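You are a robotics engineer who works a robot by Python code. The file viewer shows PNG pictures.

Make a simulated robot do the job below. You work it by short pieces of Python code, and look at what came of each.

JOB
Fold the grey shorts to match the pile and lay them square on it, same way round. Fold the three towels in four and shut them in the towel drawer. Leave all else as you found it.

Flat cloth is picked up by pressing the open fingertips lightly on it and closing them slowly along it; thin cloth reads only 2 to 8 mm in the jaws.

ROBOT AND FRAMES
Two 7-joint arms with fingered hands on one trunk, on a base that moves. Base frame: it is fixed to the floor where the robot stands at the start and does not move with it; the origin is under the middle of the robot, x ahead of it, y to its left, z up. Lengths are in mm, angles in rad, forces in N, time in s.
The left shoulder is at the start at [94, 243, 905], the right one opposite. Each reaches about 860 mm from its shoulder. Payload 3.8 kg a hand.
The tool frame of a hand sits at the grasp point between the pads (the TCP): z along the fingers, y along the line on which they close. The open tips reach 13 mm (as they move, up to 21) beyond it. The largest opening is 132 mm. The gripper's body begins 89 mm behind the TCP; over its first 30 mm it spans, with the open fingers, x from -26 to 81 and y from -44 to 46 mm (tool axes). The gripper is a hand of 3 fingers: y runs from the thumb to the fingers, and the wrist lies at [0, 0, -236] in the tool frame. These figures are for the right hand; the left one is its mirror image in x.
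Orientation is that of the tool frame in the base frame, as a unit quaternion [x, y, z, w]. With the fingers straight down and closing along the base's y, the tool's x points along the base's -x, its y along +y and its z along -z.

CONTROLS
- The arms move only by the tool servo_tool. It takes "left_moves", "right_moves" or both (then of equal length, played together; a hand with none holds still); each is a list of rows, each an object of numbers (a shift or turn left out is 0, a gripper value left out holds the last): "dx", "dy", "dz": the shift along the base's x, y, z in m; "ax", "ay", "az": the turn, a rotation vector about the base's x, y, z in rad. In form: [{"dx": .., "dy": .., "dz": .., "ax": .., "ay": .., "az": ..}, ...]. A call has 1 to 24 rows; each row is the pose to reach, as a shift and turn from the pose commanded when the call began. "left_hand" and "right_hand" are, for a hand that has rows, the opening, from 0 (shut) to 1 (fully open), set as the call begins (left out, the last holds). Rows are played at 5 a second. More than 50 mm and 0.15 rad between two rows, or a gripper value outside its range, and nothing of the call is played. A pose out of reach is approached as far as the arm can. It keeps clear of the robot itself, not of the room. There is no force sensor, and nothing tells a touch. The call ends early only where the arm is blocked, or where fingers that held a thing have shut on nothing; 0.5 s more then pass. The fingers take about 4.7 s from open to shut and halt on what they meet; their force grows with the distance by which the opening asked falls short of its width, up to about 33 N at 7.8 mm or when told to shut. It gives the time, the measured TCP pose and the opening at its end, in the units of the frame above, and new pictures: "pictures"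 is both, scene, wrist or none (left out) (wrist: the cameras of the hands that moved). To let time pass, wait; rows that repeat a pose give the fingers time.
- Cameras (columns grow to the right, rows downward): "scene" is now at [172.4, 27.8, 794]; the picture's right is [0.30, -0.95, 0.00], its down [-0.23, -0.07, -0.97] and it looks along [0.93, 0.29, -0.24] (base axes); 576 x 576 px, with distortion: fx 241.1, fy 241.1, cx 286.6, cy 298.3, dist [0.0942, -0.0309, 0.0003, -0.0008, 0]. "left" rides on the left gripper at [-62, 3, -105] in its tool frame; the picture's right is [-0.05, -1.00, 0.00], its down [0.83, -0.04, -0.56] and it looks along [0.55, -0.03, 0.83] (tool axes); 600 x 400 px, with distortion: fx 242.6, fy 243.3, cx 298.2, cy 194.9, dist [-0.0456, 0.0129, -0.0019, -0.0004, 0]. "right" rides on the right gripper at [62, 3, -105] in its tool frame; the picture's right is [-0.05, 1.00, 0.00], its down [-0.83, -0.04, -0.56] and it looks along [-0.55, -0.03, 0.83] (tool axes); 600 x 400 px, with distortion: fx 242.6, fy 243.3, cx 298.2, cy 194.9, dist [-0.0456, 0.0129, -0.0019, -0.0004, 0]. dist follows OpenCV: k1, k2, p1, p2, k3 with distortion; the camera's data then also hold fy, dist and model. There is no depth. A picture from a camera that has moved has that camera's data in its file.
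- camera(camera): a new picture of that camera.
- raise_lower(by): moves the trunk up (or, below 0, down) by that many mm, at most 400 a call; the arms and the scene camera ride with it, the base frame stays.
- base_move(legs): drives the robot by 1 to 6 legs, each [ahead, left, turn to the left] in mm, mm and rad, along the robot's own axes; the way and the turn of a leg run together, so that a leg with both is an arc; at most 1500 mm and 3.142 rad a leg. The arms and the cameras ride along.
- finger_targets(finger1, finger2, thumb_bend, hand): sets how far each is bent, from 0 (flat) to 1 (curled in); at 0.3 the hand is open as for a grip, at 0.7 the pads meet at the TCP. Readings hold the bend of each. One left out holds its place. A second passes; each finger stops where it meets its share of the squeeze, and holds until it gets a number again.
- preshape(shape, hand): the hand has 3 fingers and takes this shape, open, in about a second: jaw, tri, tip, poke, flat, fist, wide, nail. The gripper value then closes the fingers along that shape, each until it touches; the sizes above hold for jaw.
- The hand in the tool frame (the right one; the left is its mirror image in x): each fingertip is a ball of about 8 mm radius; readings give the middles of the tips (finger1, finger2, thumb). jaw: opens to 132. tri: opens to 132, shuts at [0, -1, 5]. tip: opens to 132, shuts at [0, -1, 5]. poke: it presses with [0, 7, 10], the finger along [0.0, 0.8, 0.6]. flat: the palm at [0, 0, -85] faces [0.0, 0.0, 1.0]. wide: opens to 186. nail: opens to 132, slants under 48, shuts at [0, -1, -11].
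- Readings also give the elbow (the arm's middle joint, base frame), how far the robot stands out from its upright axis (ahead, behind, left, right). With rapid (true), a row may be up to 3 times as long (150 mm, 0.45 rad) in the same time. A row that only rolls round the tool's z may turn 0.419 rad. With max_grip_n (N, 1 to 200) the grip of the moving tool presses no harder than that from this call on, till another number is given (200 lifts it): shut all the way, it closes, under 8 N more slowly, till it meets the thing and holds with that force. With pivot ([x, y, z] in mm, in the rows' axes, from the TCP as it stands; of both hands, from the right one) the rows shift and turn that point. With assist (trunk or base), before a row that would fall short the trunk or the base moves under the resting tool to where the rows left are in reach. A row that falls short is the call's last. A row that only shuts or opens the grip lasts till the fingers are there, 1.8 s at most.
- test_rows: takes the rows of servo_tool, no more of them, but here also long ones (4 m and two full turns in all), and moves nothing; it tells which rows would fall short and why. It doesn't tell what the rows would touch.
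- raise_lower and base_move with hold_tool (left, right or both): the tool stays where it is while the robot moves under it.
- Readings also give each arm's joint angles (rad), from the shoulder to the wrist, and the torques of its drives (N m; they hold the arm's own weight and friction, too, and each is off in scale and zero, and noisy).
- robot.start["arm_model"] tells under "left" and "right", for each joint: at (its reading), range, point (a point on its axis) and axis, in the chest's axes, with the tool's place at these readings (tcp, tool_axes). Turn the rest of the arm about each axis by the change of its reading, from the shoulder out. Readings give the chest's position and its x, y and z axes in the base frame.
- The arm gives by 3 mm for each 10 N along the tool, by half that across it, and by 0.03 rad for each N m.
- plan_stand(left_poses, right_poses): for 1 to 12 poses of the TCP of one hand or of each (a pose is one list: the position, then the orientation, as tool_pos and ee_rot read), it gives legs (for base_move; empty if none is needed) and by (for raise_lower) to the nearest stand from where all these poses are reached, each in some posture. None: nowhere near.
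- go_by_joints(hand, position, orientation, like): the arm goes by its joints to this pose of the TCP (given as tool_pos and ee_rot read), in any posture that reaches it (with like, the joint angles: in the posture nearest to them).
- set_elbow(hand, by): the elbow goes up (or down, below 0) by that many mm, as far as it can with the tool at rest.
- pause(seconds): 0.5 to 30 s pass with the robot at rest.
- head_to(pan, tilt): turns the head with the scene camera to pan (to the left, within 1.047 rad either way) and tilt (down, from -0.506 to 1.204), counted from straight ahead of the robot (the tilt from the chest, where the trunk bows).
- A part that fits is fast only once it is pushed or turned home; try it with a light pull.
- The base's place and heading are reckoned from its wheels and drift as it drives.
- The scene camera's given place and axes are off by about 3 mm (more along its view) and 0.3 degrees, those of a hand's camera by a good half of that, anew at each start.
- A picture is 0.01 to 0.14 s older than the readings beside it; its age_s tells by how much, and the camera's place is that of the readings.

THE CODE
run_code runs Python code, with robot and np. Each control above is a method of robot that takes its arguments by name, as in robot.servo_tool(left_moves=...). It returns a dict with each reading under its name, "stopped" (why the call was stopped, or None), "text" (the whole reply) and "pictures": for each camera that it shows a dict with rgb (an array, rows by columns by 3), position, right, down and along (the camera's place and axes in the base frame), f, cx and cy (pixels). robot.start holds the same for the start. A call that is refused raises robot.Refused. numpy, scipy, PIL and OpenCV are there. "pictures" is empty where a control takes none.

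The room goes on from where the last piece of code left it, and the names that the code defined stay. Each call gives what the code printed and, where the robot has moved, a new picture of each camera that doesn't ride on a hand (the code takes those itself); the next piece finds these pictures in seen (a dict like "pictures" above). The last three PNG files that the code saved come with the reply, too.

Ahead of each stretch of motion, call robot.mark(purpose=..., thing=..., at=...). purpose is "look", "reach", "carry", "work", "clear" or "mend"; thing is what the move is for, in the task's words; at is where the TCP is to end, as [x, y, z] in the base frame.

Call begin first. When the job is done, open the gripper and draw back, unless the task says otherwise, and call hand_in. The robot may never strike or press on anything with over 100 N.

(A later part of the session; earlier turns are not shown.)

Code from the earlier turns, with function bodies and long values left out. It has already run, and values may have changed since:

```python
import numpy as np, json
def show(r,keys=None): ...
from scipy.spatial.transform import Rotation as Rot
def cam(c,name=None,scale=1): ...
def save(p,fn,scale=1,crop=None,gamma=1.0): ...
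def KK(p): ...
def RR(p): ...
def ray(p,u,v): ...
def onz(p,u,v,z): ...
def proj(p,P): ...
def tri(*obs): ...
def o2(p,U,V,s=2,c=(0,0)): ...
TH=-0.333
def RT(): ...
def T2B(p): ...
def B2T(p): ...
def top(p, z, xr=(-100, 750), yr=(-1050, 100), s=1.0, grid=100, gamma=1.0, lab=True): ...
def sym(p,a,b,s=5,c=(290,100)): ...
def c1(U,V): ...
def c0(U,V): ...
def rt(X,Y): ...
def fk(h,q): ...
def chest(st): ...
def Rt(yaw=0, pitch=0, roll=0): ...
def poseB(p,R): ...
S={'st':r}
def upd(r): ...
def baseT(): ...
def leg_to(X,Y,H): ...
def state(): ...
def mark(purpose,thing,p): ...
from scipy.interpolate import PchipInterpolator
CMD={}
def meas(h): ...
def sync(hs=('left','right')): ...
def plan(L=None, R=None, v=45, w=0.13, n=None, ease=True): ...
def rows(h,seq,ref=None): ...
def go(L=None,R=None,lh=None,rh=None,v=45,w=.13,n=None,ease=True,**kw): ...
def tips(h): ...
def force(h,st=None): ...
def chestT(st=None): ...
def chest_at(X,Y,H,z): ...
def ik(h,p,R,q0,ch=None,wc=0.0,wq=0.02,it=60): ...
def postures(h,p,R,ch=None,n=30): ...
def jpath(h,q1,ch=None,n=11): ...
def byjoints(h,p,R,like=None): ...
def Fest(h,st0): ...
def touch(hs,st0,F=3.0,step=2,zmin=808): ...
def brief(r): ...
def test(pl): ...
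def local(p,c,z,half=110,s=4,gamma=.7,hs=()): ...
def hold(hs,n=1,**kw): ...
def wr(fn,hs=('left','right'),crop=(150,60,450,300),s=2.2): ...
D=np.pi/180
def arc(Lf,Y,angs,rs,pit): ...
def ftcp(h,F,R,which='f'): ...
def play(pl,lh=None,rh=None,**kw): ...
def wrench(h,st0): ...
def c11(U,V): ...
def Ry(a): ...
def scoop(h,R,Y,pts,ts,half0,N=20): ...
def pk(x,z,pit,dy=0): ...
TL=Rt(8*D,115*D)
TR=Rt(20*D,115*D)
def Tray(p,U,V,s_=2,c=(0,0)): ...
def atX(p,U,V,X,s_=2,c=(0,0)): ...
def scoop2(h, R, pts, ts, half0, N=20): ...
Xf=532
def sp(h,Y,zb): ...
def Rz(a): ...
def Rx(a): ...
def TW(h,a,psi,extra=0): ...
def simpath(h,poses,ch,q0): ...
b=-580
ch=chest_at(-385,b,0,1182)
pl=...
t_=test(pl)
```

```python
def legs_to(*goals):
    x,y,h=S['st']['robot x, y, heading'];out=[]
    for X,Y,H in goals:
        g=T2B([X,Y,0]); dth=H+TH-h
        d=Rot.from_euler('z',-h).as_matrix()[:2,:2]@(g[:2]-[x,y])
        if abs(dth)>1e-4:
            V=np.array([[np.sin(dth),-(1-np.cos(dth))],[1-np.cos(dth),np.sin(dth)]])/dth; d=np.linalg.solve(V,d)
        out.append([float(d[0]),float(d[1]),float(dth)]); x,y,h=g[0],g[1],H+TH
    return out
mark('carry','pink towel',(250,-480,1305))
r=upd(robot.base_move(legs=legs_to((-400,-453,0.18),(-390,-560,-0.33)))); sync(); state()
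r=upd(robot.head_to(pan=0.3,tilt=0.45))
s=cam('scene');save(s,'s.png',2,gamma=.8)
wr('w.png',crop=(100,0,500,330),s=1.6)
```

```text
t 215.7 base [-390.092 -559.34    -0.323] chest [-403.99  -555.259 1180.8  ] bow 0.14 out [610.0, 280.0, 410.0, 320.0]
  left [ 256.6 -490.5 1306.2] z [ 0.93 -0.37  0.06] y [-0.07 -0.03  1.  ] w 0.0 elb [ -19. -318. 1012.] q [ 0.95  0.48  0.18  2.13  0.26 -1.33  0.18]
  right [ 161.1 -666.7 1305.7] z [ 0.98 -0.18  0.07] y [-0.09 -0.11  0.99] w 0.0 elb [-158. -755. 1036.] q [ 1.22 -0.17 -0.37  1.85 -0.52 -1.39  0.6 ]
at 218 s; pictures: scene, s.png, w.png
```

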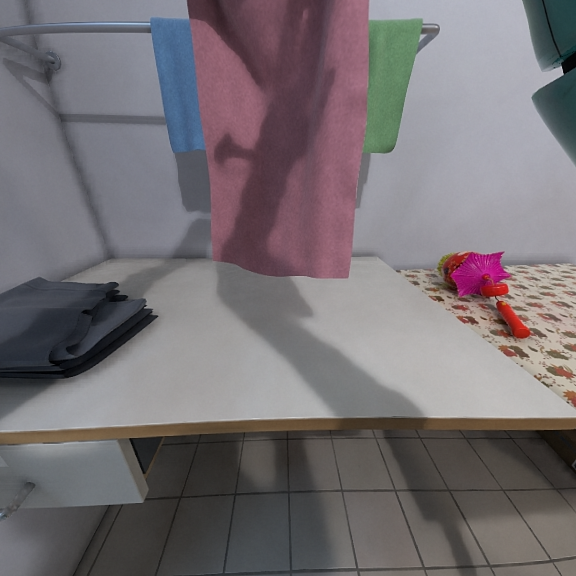

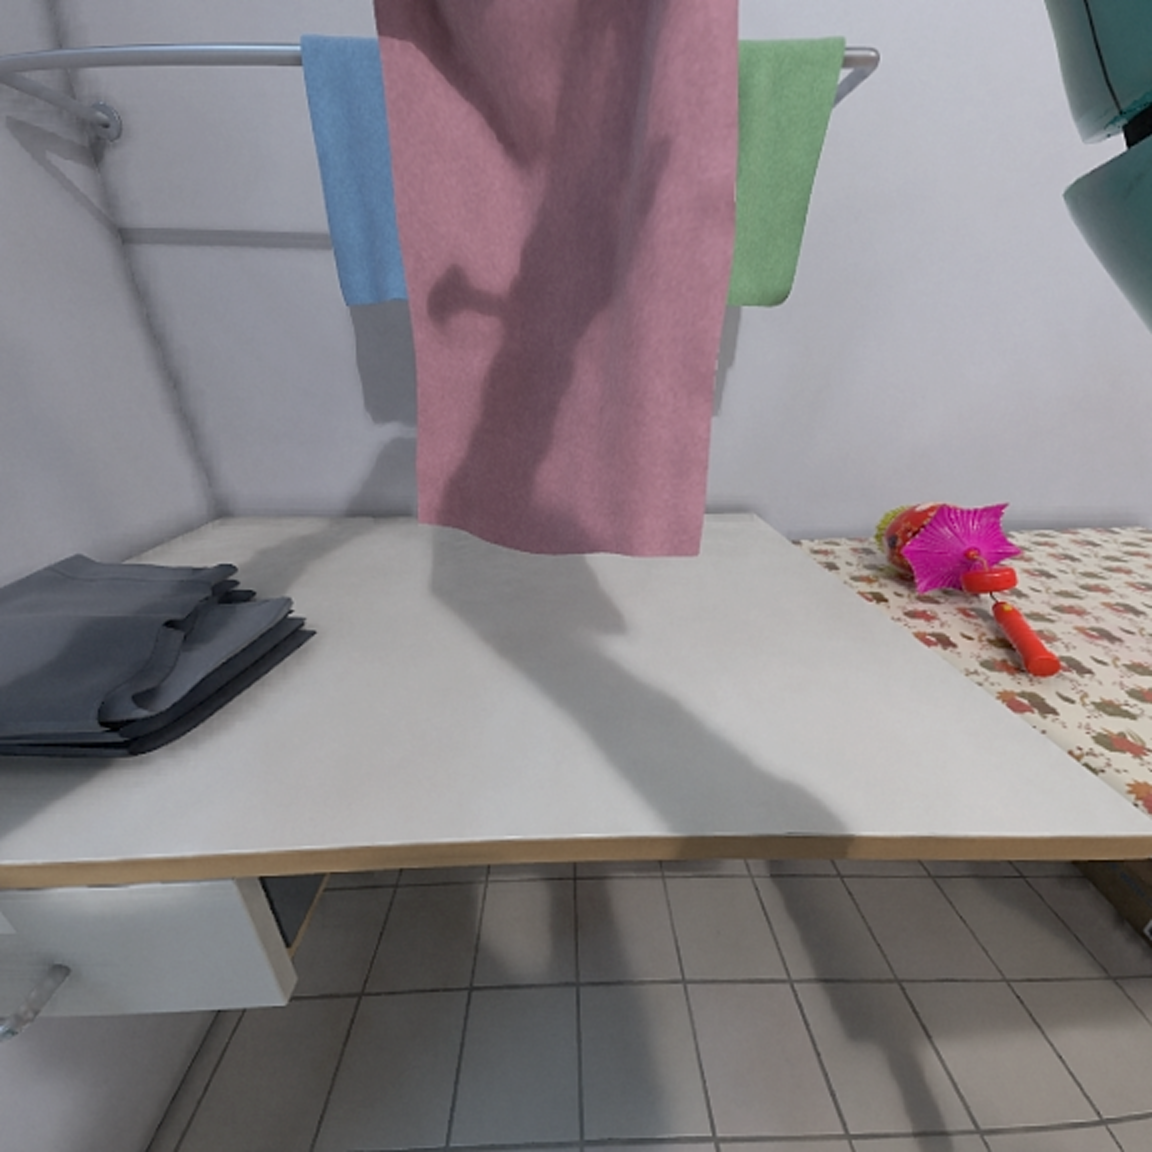

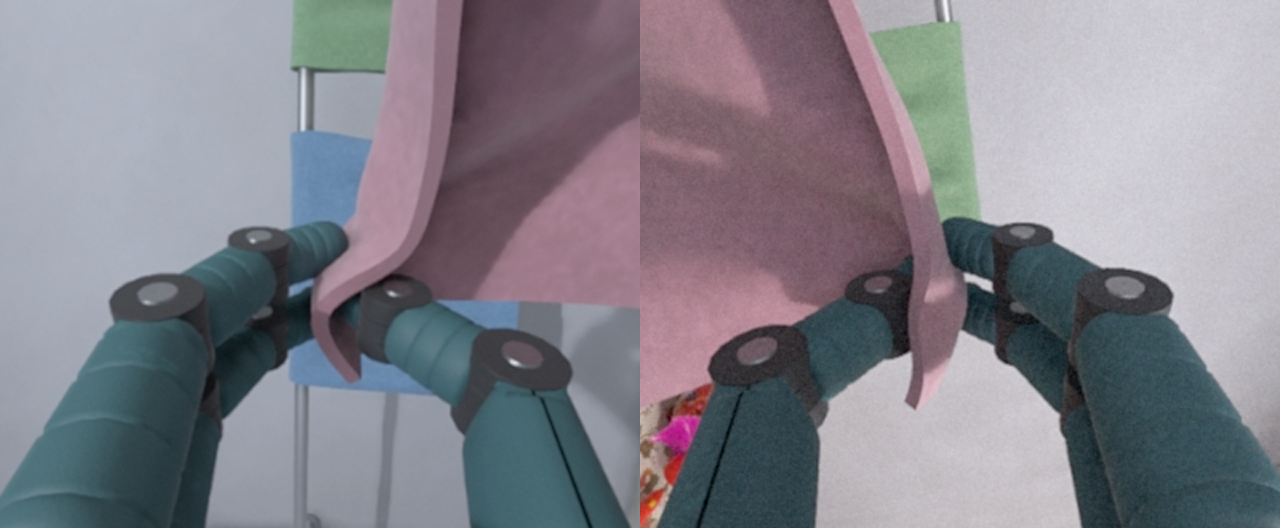

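```python
pL,pR=CMD['left'][0],CMD['right'][0]
u=(pL-pR);u[2]=0;u/=np.linalg.norm(u);nrm=np.array([u[1],-u[0],0]);print(u,nrm,np.linalg.norm(pL-pR))
def atplane(p,U,V,p0,n,s_=2,c=(0,0)):
    o,d=Tray(p,U,V,s_,c); return o+d*((p0-o)@n)/(d@n)
for off in(0,20,40):
    a=atplane(s,418,522,pL+nrm*off,nrm);c=atplane(s,699,555,pL+nrm*off,nrm);print(off,a.round(),c.round(),np.linalg.norm(a-c).round(),((a-pL)@u).round(),((c-pR)@u).round())
l=cam('left');r=cam('right');save(l,'l.png',2,gamma=.8);save(r,'r.png',2,gamma=.8)
save(top(s,800,(-100,750),(-1050,100),1.0,gamma=.8),'t.png')
for U,V in((100,860),(600,836),(1100,836)): print(atplane(s,U,V,np.array([0,0,800.]),np.array([0,0,1.])).round())
print([ (j.round(2)) for j in CMD['left'][1].T],[ (j.round(2)) for j in CMD['right'][1].T])
```

```text
[0.477 0.879 0.   ] [ 0.879 -0.477  0.   ] 200.45136567257418
0 [ 278. -451.  925.] [ 144. -698.  939.] 281.0 45.0 -35.0
20 [ 305. -443.  917.] [ 164. -704.  932.] 297.0 65.0 -31.0
40 [ 333. -434.  909.] [ 183. -709.  924.] 313.0 85.0 -27.0
[  15. -323.  800.]
[  17. -617.  800.]
[  18. -924.  800.]
[array([0.36, 0.93, 0.06]), array([-0.07, -0.03,  1.  ]), array([ 0.93, -0.37,  0.06])] [array([0.17, 0.98, 0.12]), array([-0.09, -0.11,  0.99]), array([ 0.98, -0.18,  0.07])]
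at 221 s; pictures: l.png, r.png, t.png
```

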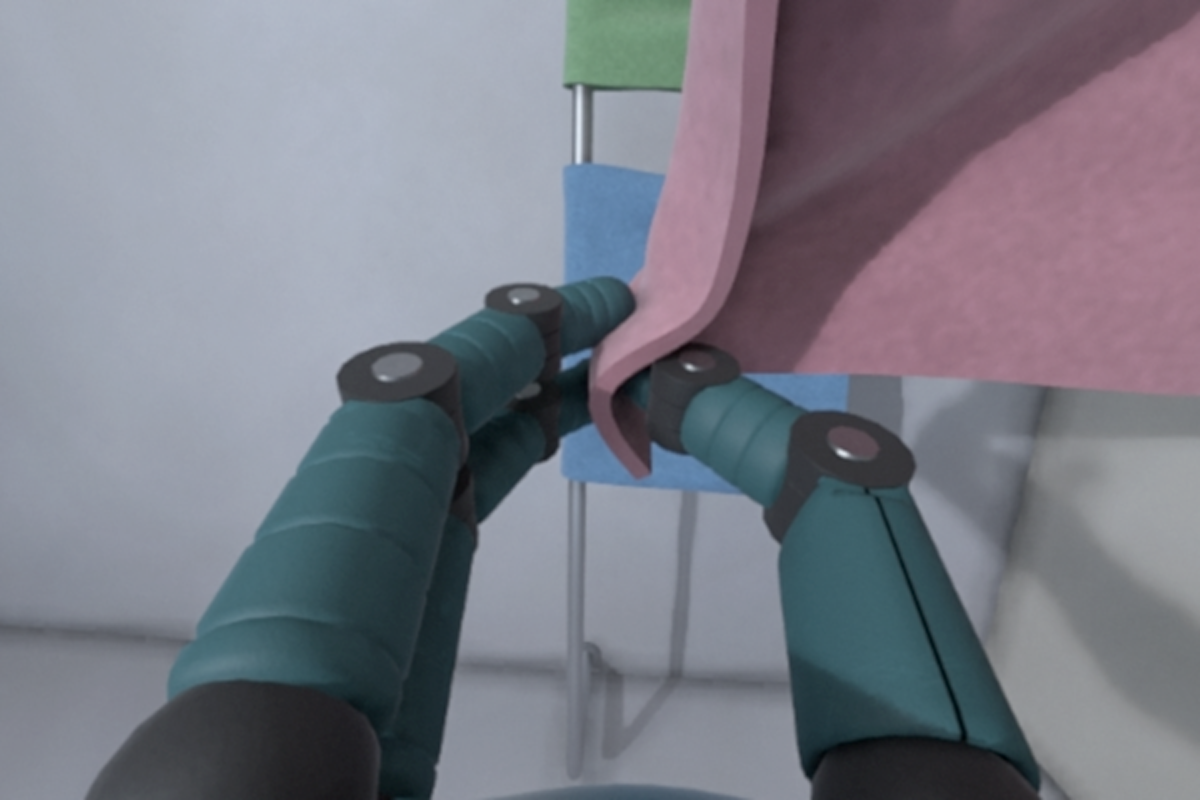

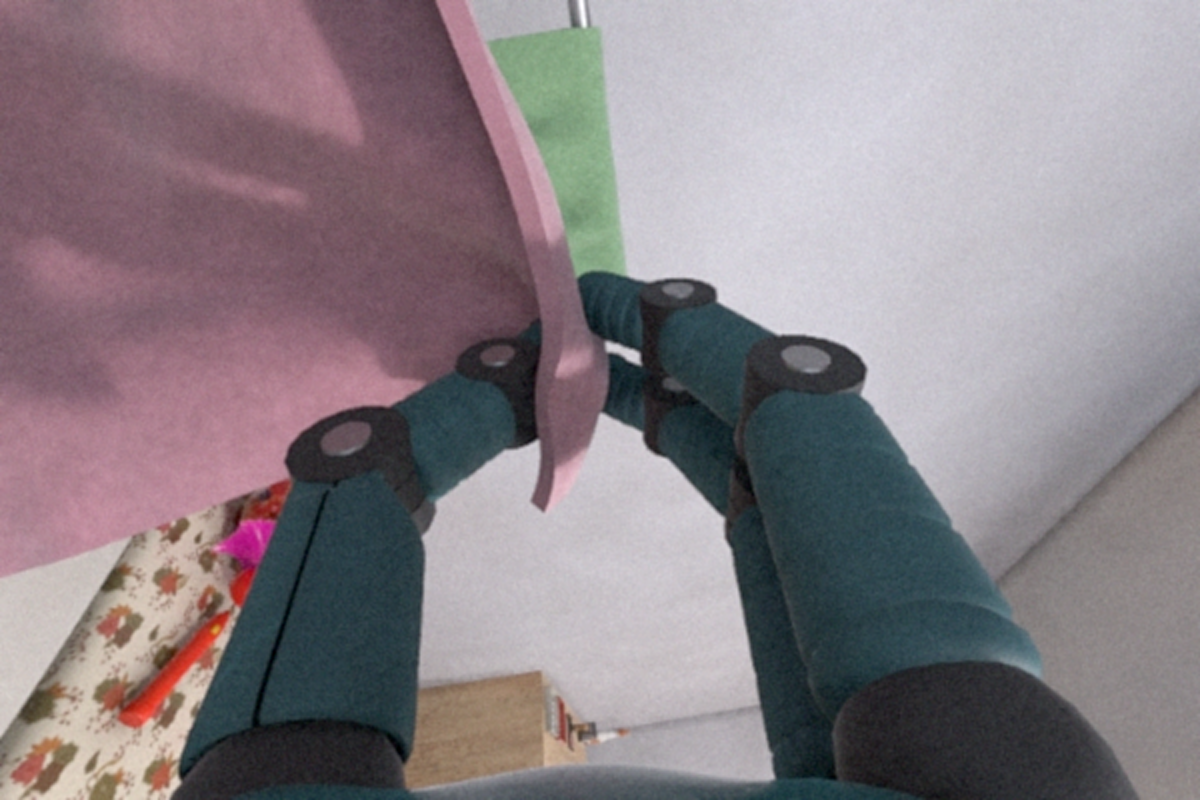

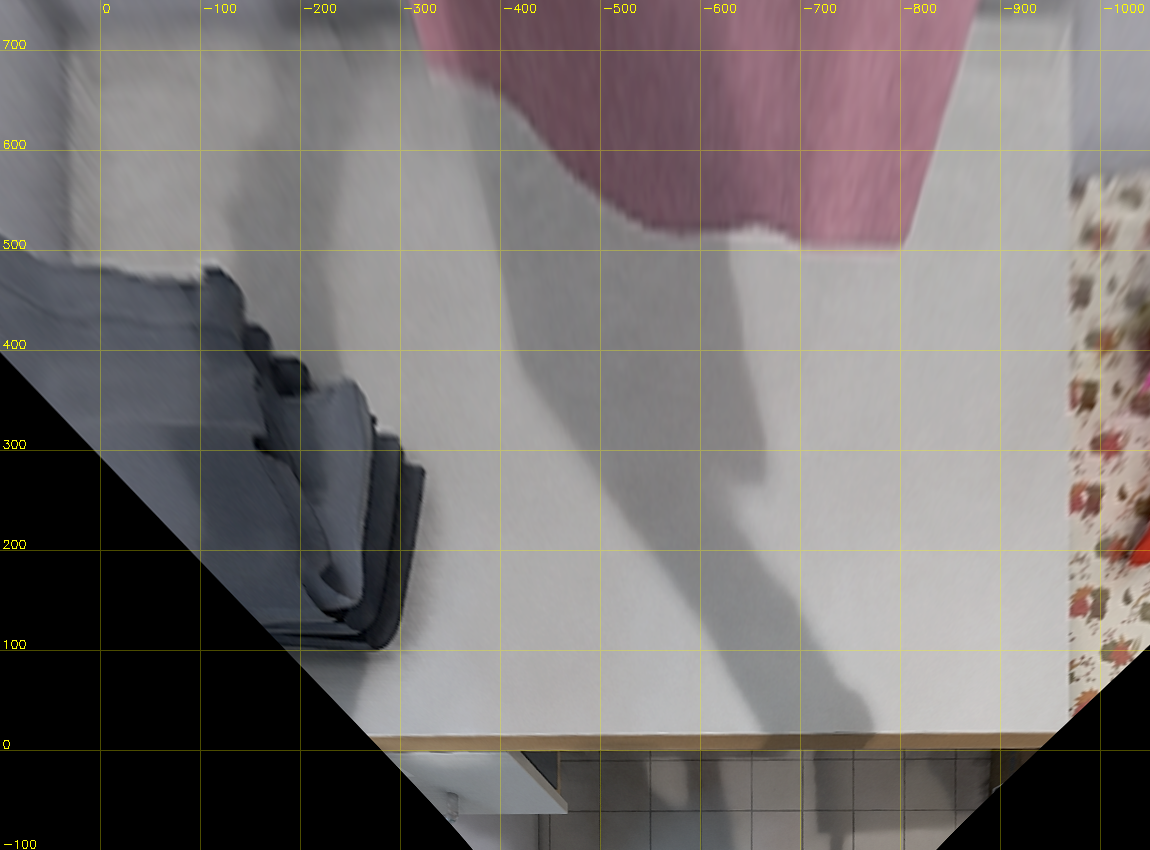

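```python
def pairwp(keys,sep=200):
    # keys: (cx,cy,z,psi_deg,aL,aR)
    L=[];R=[]
    for cx,cy,z,psi,aL,aR in keys:
        u=Rz(psi*D)@[0,1,0];c=np.array([cx,cy,z],float)
        L.append((c+u*sep/2,TW('left',aL,psi)));R.append((c-u*sep/2,TW('right',aR,psi)))
    return L,R
def dense(keys,k=4):
    K=np.array(keys,float);t=np.arange(len(K));tt=np.linspace(0,len(K)-1,(len(K)-1)*k+1)[1:]
    return PchipInterpolator(t,K)(tt)
c0=(CMD['left'][0]+CMD['right'][0])/2
k0=(c0[0],c0[1],c0[2],-28.8,22,22)
y0=-470
cands={
'A':[k0,(160,-520,1230,-50,70,75),(102,y0,1200,-90,100,120)],
'B':[k0,(170,-520,1220,-35,80,85),(102,y0,1200,-90,100,120)],
'C':[k0,(150,-520,1230,-65,55,65),(102,y0,1200,-90,90,115)],
}
for n_,ks in cands.items():
    L,R=pairwp(dense(ks));pl=plan(L,R);print(n_);t_=test(pl)
```

```text
A
17 rows: every row is in reach
B
19 rows: every row is in reach
C
17 rows: every row is in reach
at 222 s; pictures: scene
```

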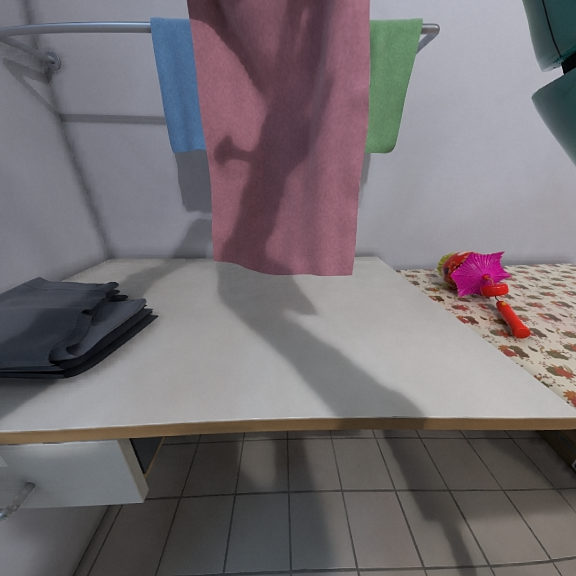

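```python
kA=[k0,(160,-520,1235,-50,70,75),(102,y0,1205,-90,100,120)]
kD=[(102,y0-80,1110,-90,105,118),(102,y0-190,1000,-90,112,115),(102,y0-130,900,-90,115,115),(102,y0-20,830,-90,118,118)]
L,R=pairwp(dense(kA+kD));t_=test(plan(L,R))
if 'every row' in t_['text']:
    L,R=pairwp(dense(kA));pl=plan(L,R,w=.11)
    mark('carry','pink towel',L[-1][0])
    print(play(pl));state()
    s=cam('scene');save(s,'s.png',2,gamma=.8)
    l=cam('left');r=cam('right');save(l,'l.png',2,gamma=.8);save(r,'r.png',2,gamma=.8)
```

```text
29 rows: left hand would fall short: row 18, 19, 20, 21, 22, 23, 24 (row 18: the arm would meet the other arm; short by 42.0 mm and 0.035 rad; another posture
at 222 s; pictures: scene
```

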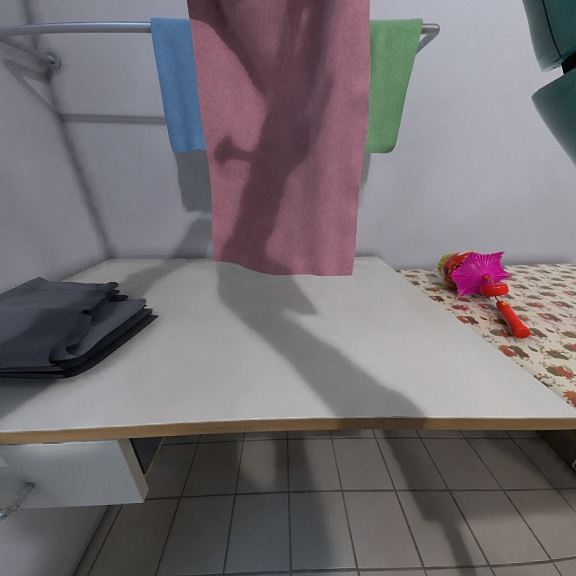

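```python
for (a1,a2,a3,a4) in [((95,120),(92,120),(90,120),(105,120)),((90,125),(85,128),(85,128),(100,125)),((85,125),(80,130),(75,130),(95,128))]:
  for fin in((118,118),(110,125)):
    kA=[k0,(160,-520,1235,-50,65,75),(102,y0,1205,-90,*a1)]
    kD=[(102,y0-80,1110,-90,*a2),(102,y0-190,1000,-90,*a3),(102,y0-130,900,-90,*a4),(102,y0-20,830,-90,*fin)]
    L,R=pairwp(dense(kA+kD));print(a1,a2,a3,a4,fin);t_=test(plan(L,R))
print(t_['text'])
```

```text
(95, 120) (92, 120) (90, 120) (105, 120) (118, 118)
29 rows: every row is in reach
(95, 120) (92, 120) (90, 120) (105, 120) (110, 125)
29 rows: every row is in reach
(90, 125) (85, 128) (85, 128) (100, 125) (118, 118)
30 rows: every row is in reach
(90, 125) (85, 128) (85, 128) (100, 125) (110, 125)
30 rows: every row is in reach
(85, 125) (80, 130) (75, 130) (95, 128) (118, 118)
30 rows: every row is in reach
(85, 125) (80, 130) (75, 130) (95, 128) (110, 125)
30 rows: every row is in reach
every row is in reach
left fingertips at the last pose, as now bent (base frame): [[685.0, -193.0, 824.0], [707.0, -203.0, 826.0], [699.0, -189.0, 826.0]]
right fingertips at the last pose, as now bent (base frame): [[518.0, -137.0, 828.0], [498.0, -126.0, 821.0], [513.0, -121.0, 828.0]]
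at 222 s; pictures: scene
```

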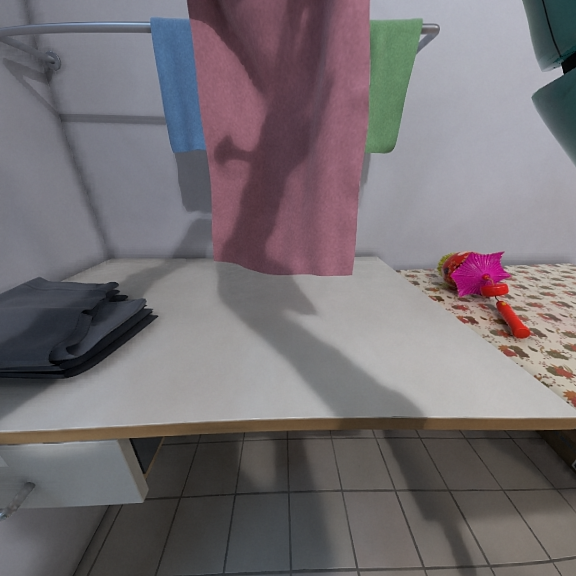

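```python
kA=[k0,(160,-520,1238,-50,65,75),(102,y0,1208,-90,95,120)]
L,R=pairwp(dense(kA));pl=plan(L,R,w=.11)
t_=test(pl)
if 'every row' in t_['text']:
    mark('carry','pink towel',L[-1][0])
    print(play(pl));state()
    s=cam('scene');save(s,'s.png',2,gamma=.8)
    l=cam('left');r=cam('right');save(l,'l.png',2,gamma=.8);save(r,'r.png',2,gamma=.8)
```

```text
20 rows: every row is in reach
True
t 229.2 base [-390.154 -559.467   -0.323] chest [-404.851 -554.604 1181.3  ] bow 0.14 out [560.0, 280.0, 530.0, 310.0]
  left [ 201.9 -469.8 1209.1] z [ 0.13 -0.34 -0.93] y [-0.06 -0.94  0.34] w 0.0 elb [   1. -214. 1257.] q [ 1.58  1.16 -0.67  1.36  1.71 -1.82 -0.64]
  right [   1.3 -469.5 1208.2] z [ 0.31  0.06 -0.95] y [-0.15 -0.98 -0.11] w 0.0 elb [-185. -759. 1405.] q [ 2.42  0.28 -1.34  1.31  1.96 -1.45  3.01]
at 230 s; pictures: scene, s.png, l.png, r.png
```

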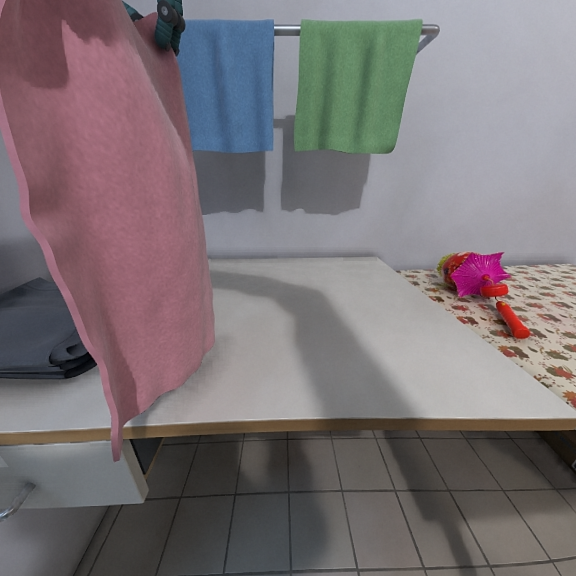

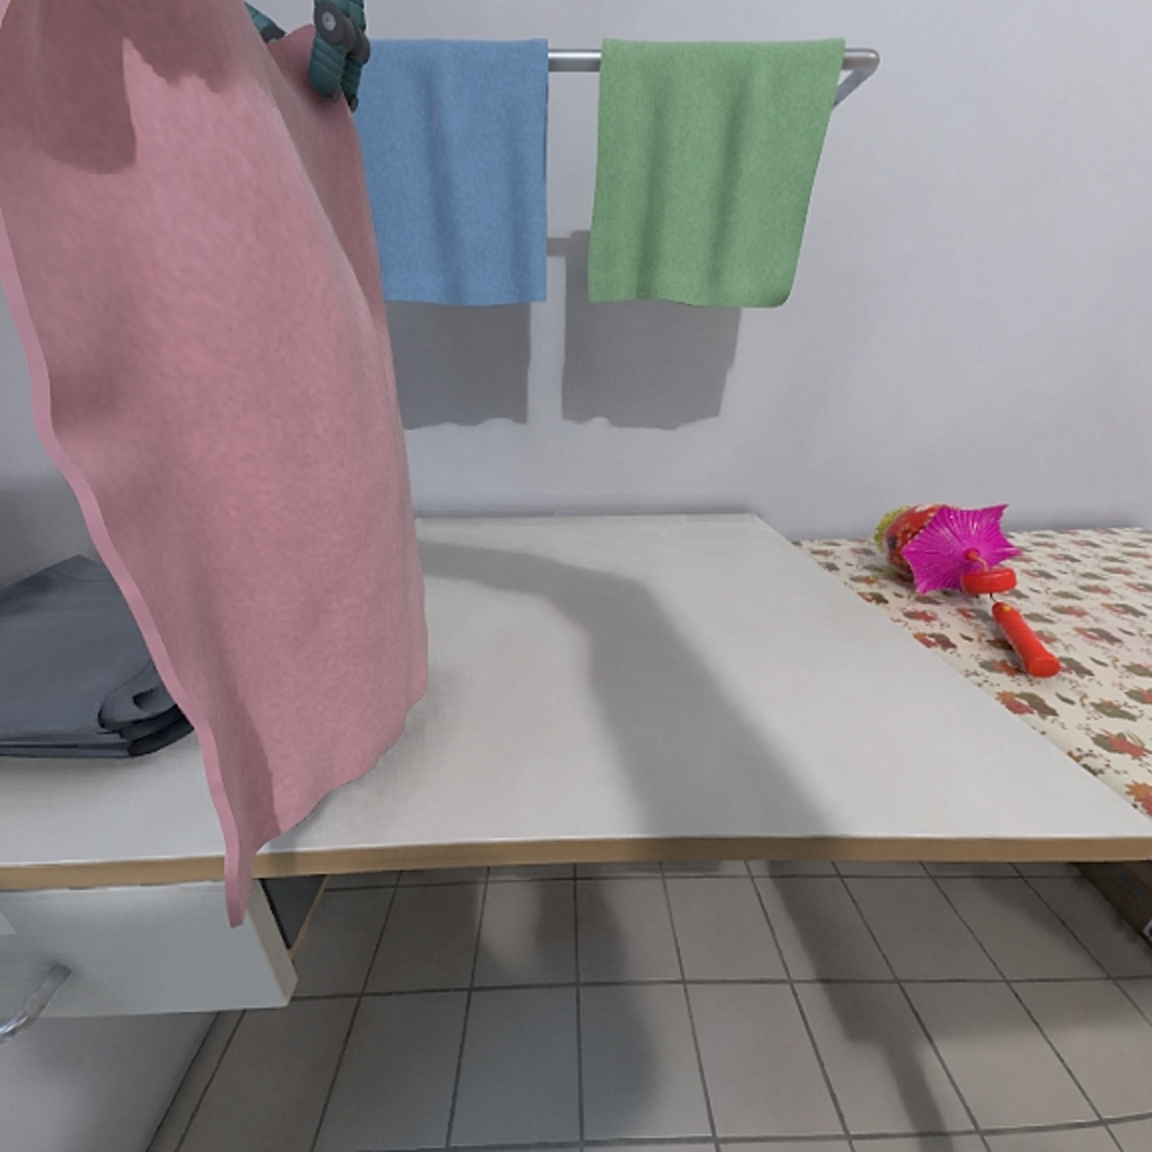

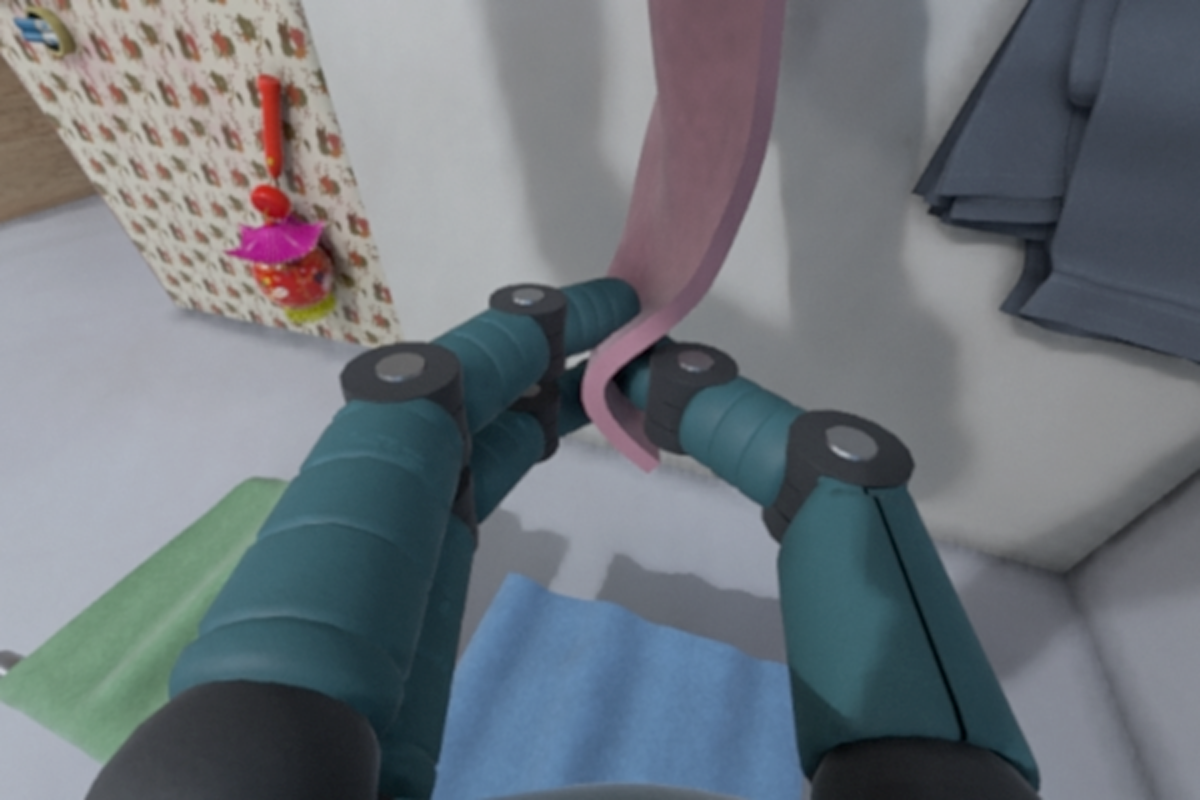

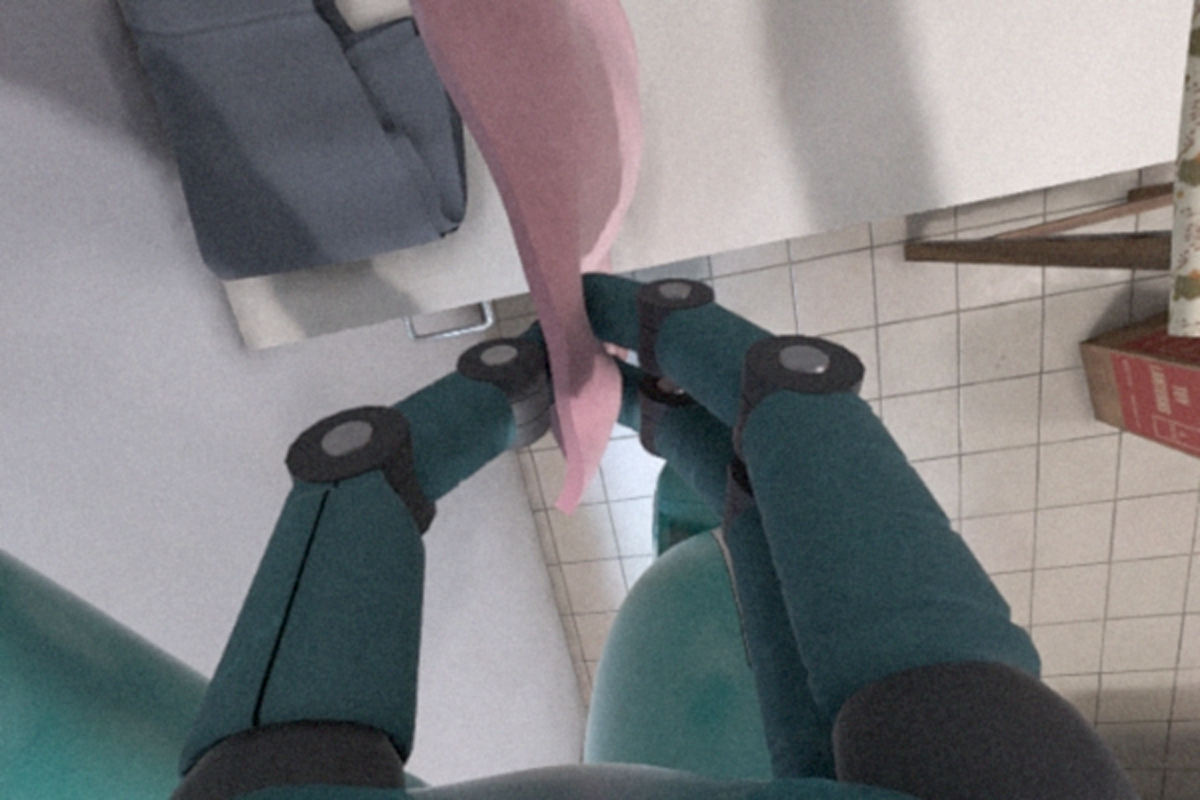

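```python
def onZ(p,U,V,z,s_=2,c=(0,0)): return atplane(p,U,V,np.array([0,0,float(z)]),np.array([0,0,1.]),s_,c)
s=cam('scene');save(s,'s.png',4,crop=(60,300,280,480),gamma=.8)
for z in(800,810,820): print(z,[onZ(s,U,V,z).round() for U,V in((425,692),(370,772),(280,835),(237,925))])
print(B2T(s['position']))
```

```text
800 [array([ 169., -469.,  800.]), array([  75., -454.,  800.]), array([  27., -417.,  800.]), array([ -26., -423.,  800.])]
810 [array([ 155., -473.,  810.]), array([  65., -459.,  810.]), array([  18., -424.,  810.]), array([ -32., -430.,  810.])]
820 [array([ 142., -478.,  820.]), array([  55., -464.,  820.]), array([  10., -430.,  820.]), array([ -39., -436.,  820.])]
[-195.95  -595.675 1071.1  ]
at 232 s; pictures: s.png
```

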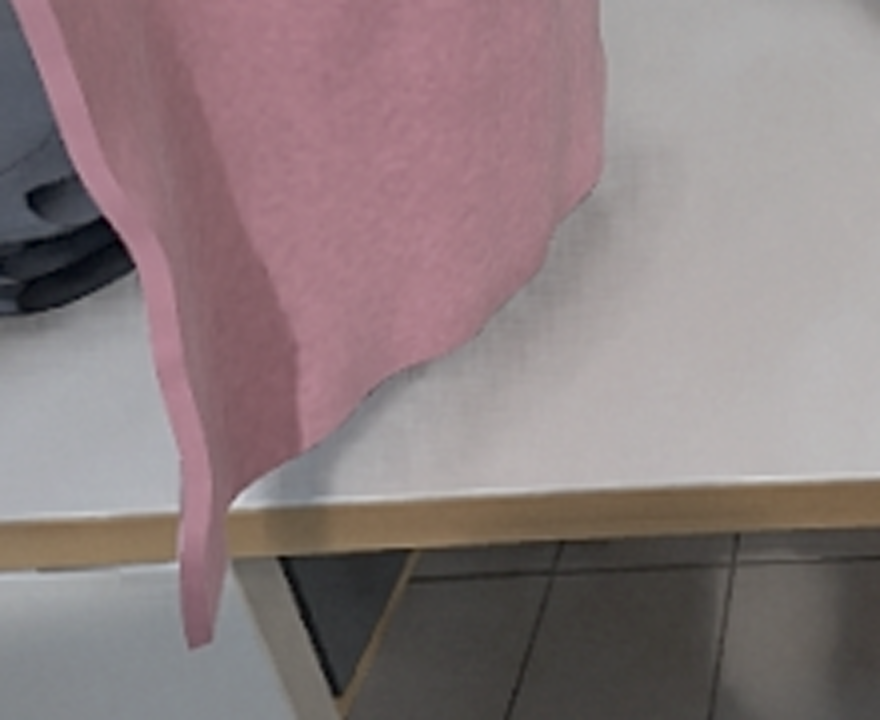

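```python
k1=(102,y0,1208,-90,95,120)
kD=[k1,(102,-530,1196,-90,94,120),(102,-595,1150,-90,91,121),(102,-655,1080,-90,88,122),(102,-690,1015,-90,86,123)]
kE=[(102,-640,920,-90,100,121),(102,-490,830,-90,118,118)]
L,R=pairwp(dense(kD+kE));t_=test(plan(L,R))
if 'every row' in t_['text']:
    L,R=pairwp(dense(kD));pl=plan(L,R,v=25)
    mark('work','pink towel',L[-1][0])
    print(play(pl));state()
    s=cam('scene');save(s,'s.png',2,gamma=.8)
    l=cam('left');r=cam('right');save(l,'l.png',2,gamma=.8);save(r,'r.png',2,gamma=.8)
```

```text
15 rows: every row is in reach
True
t 235.6 base [-390.154 -559.467   -0.323] chest [-404.313 -554.63  1181.   ] bow 0.14 out [630.0, 280.0, 440.0, 350.0]
  left [ 201.9 -689.3 1015.8] z [ 0.13 -0.48 -0.87] y [-0.06 -0.87  0.48] w 0.0 elb [  31. -322. 1146.] q [ 1.38  0.73 -0.84  1.38  1.41 -1.32 -0.43]
  right [   2.4 -689.5 1015. ] z [ 0.31  0.11 -0.94] y [-0.14 -0.98 -0.16] w 0.0 elb [-220. -910. 1411.] q [ 2.38  0.74 -2.06  2.03  1.81 -0.66  3.01]
at 236 s; pictures: scene, s.png, l.png, r.png
```

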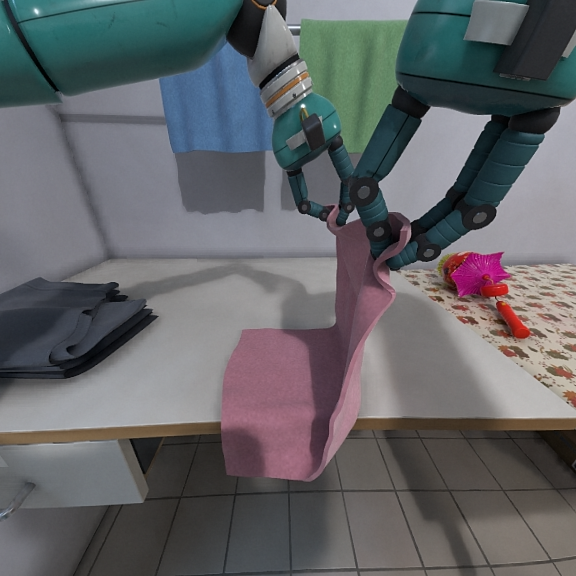

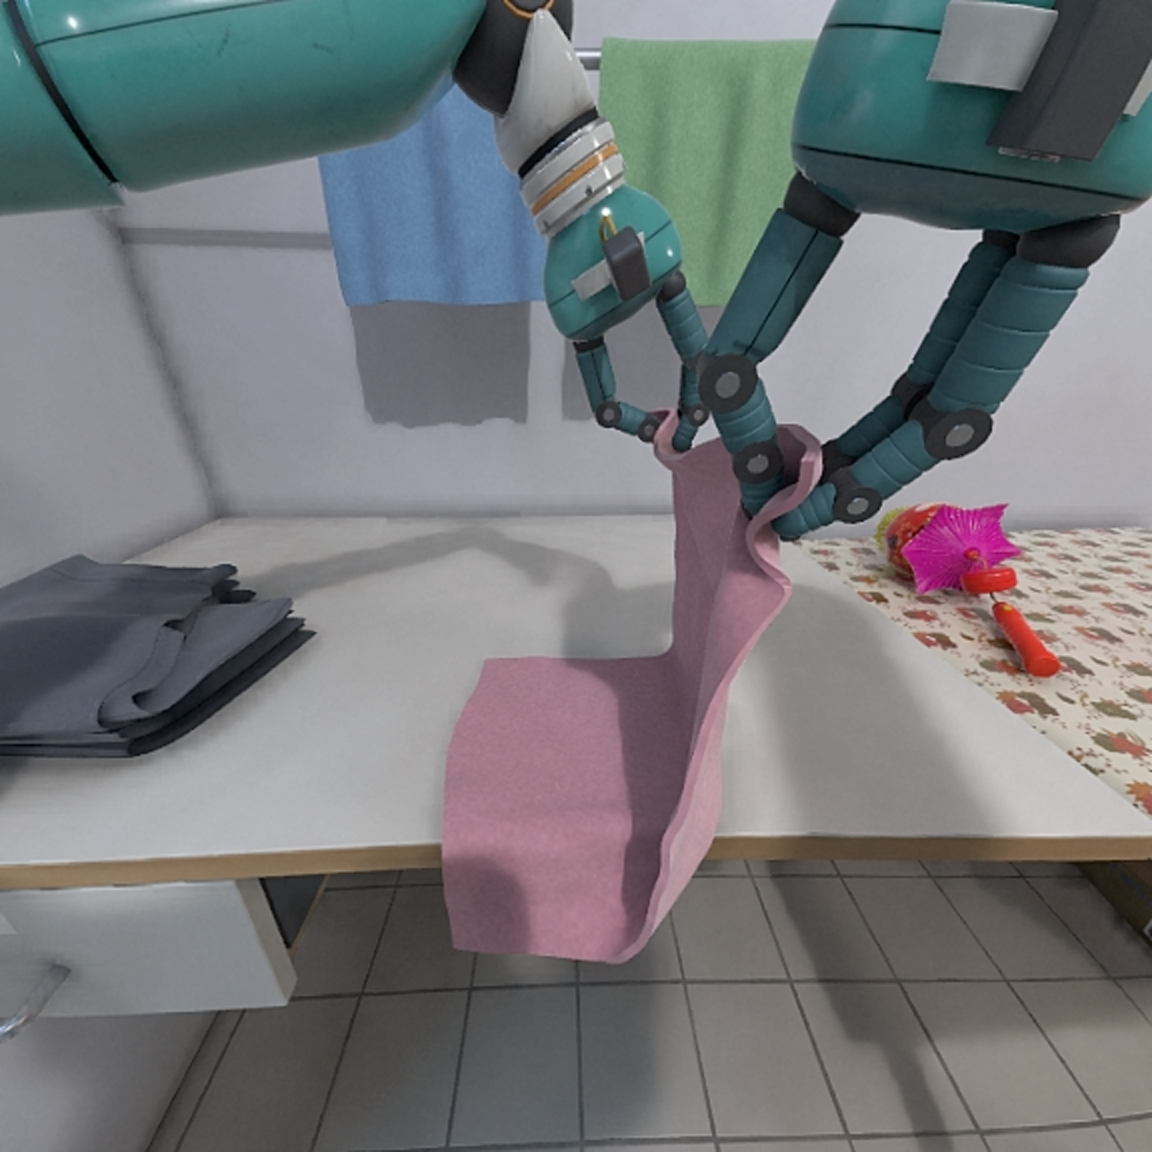

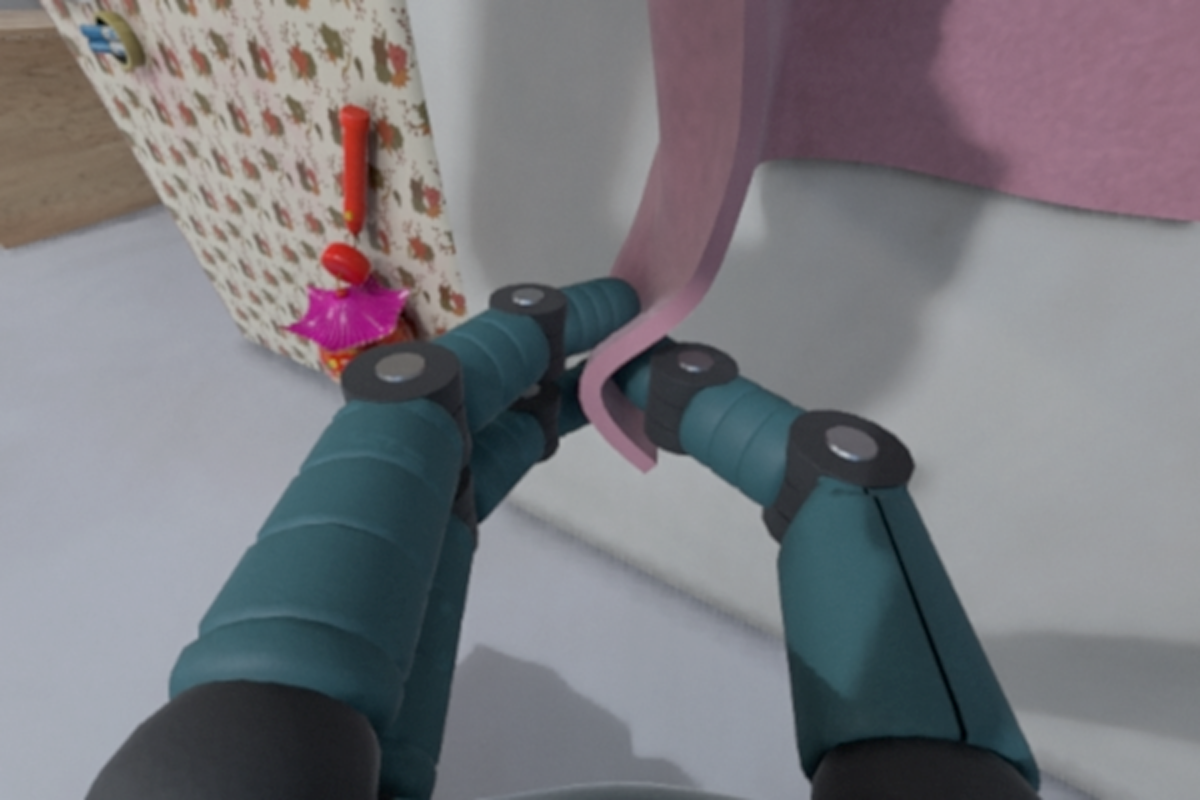

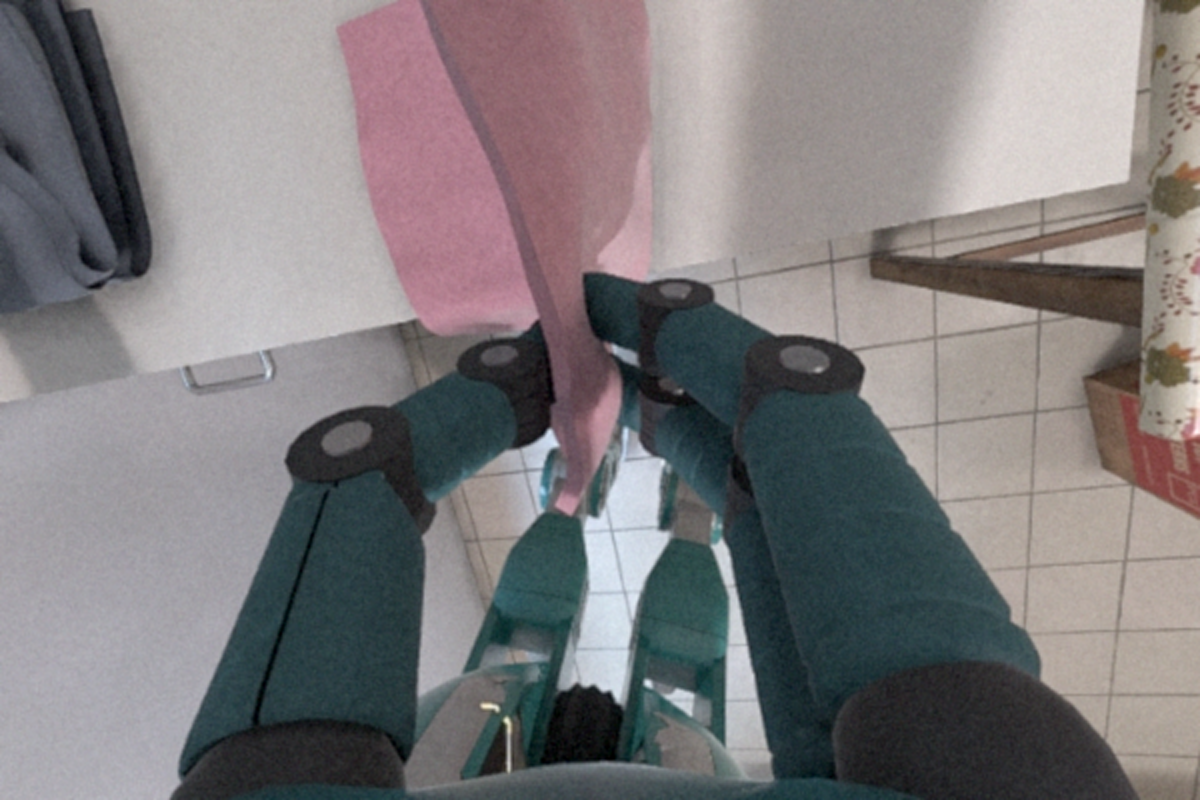

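```python
ims=[top(p,803,(-100,320),(-800,-400),1.6,grid=50,gamma=.8) for p in (s,l,r)]
save(np.hstack(ims),'t.png')
print('far corner',onZ(s,485,659,804).round(),onZ(r,338,28,804).round(),onZ(l,1190,219,804).round())
X,e=tri(o2(s,485,659),o2(r,338,28));print(B2T(X),e)
X,e=tri(o2(s,454,947),o2(r,436,334));print('near corner',B2T(X),e)
print('hem at edge',onZ(s,443,843,804).round(),onZ(r,416,316,804).round())
print('far edge', onZ(s,640,659,804).round(),onZ(l,850,160,804).round())
print(tips('left'),tips('right'))
```

```text
far corner [ 214. -517.  804.] [ 202. -516.  804.] [ 207. -517.  804.]
[ 197.164 -520.867  813.95 ] [array([0.6, 0.5]), array([-1.3, -0.3])]
near corner [ -13.198 -518.612  765.625] [array([-9.3, -9. ]), array([9.1, 2. ])]
hem at edge [  12. -521.  804.] [  12. -514.  804.]
far edge [ 210. -671.  804.] [ 203. -656.  804.]
[[ 191.15  -691.753 1009.921]
 [ 214.639 -693.911 1013.947]
 [ 202.882 -686.12  1008.753]] [[  15.003 -692.363 1013.7  ]
 [  -6.921 -687.398 1006.472]
 [   4.466 -680.312 1012.844]]
at 236 s; pictures: t.png
```

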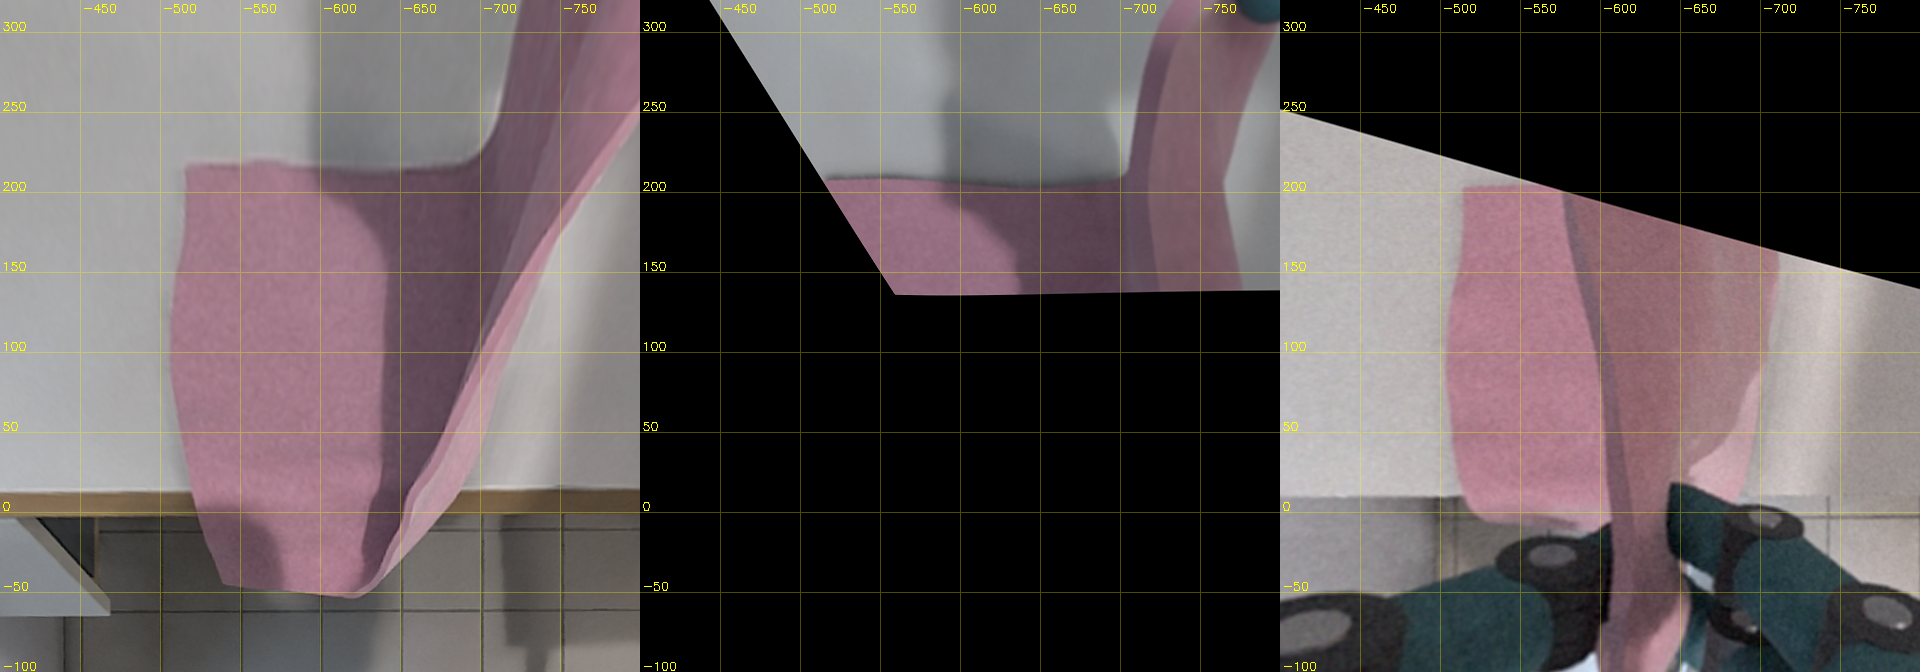

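```python
k2=(102,-690,1015,-90,86,123)
kE=[k2,(94,-688,975,-90,87,123),(85,-632,905,-90,92,121),(84,-580,855,-90,98,119),(84,-552,832,-90,100,118)]
L,R=pairwp(dense(kE));pl=plan(L,R,v=22);t_=test(pl)
if 'every row' in t_['text']:
    mark('work','pink towel',L[-1][0])
    print(play(pl));state()
    s=cam('scene');save(s,'s.png',4,crop=(160,270,400,500),gamma=.8)
    l=cam('left');r=cam('right');save(np.hstack([l['rgb'],r['rgb']]),'w.png',1.6,gamma=.8)
    save(np.hstack([top(p,805,(-100,320),(-800,-400),1.6,grid=50,gamma=.8) for p in (s,l,r)]),'t.png')
```

```text
12 rows: every row is in reach
True
t 239.3 base [-390.154 -559.467   -0.323] chest [-405.451 -554.706 1181.7  ] bow 0.13 out [570.0, 280.0, 500.0, 320.0]
  left [ 183.9 -551.9  832.6] z [ 0.13 -0.26 -0.96] y [-0.06 -0.96  0.26] w 0.0 elb [  -4. -237. 1083.] q [ 1.06  0.89 -0.97  1.53  1.25 -1.23 -0.5 ]
  right [ -17.  -551.   832.3] z [ 0.31  0.03 -0.95] y [-0.15 -0.99 -0.08] w 0.0 elb [-209. -597. 1329.] q [ 2.61 -0.32 -2.45  1.72  2.47 -0.05  3.04]
at 240 s; pictures: scene, s.png, w.png, t.png
```

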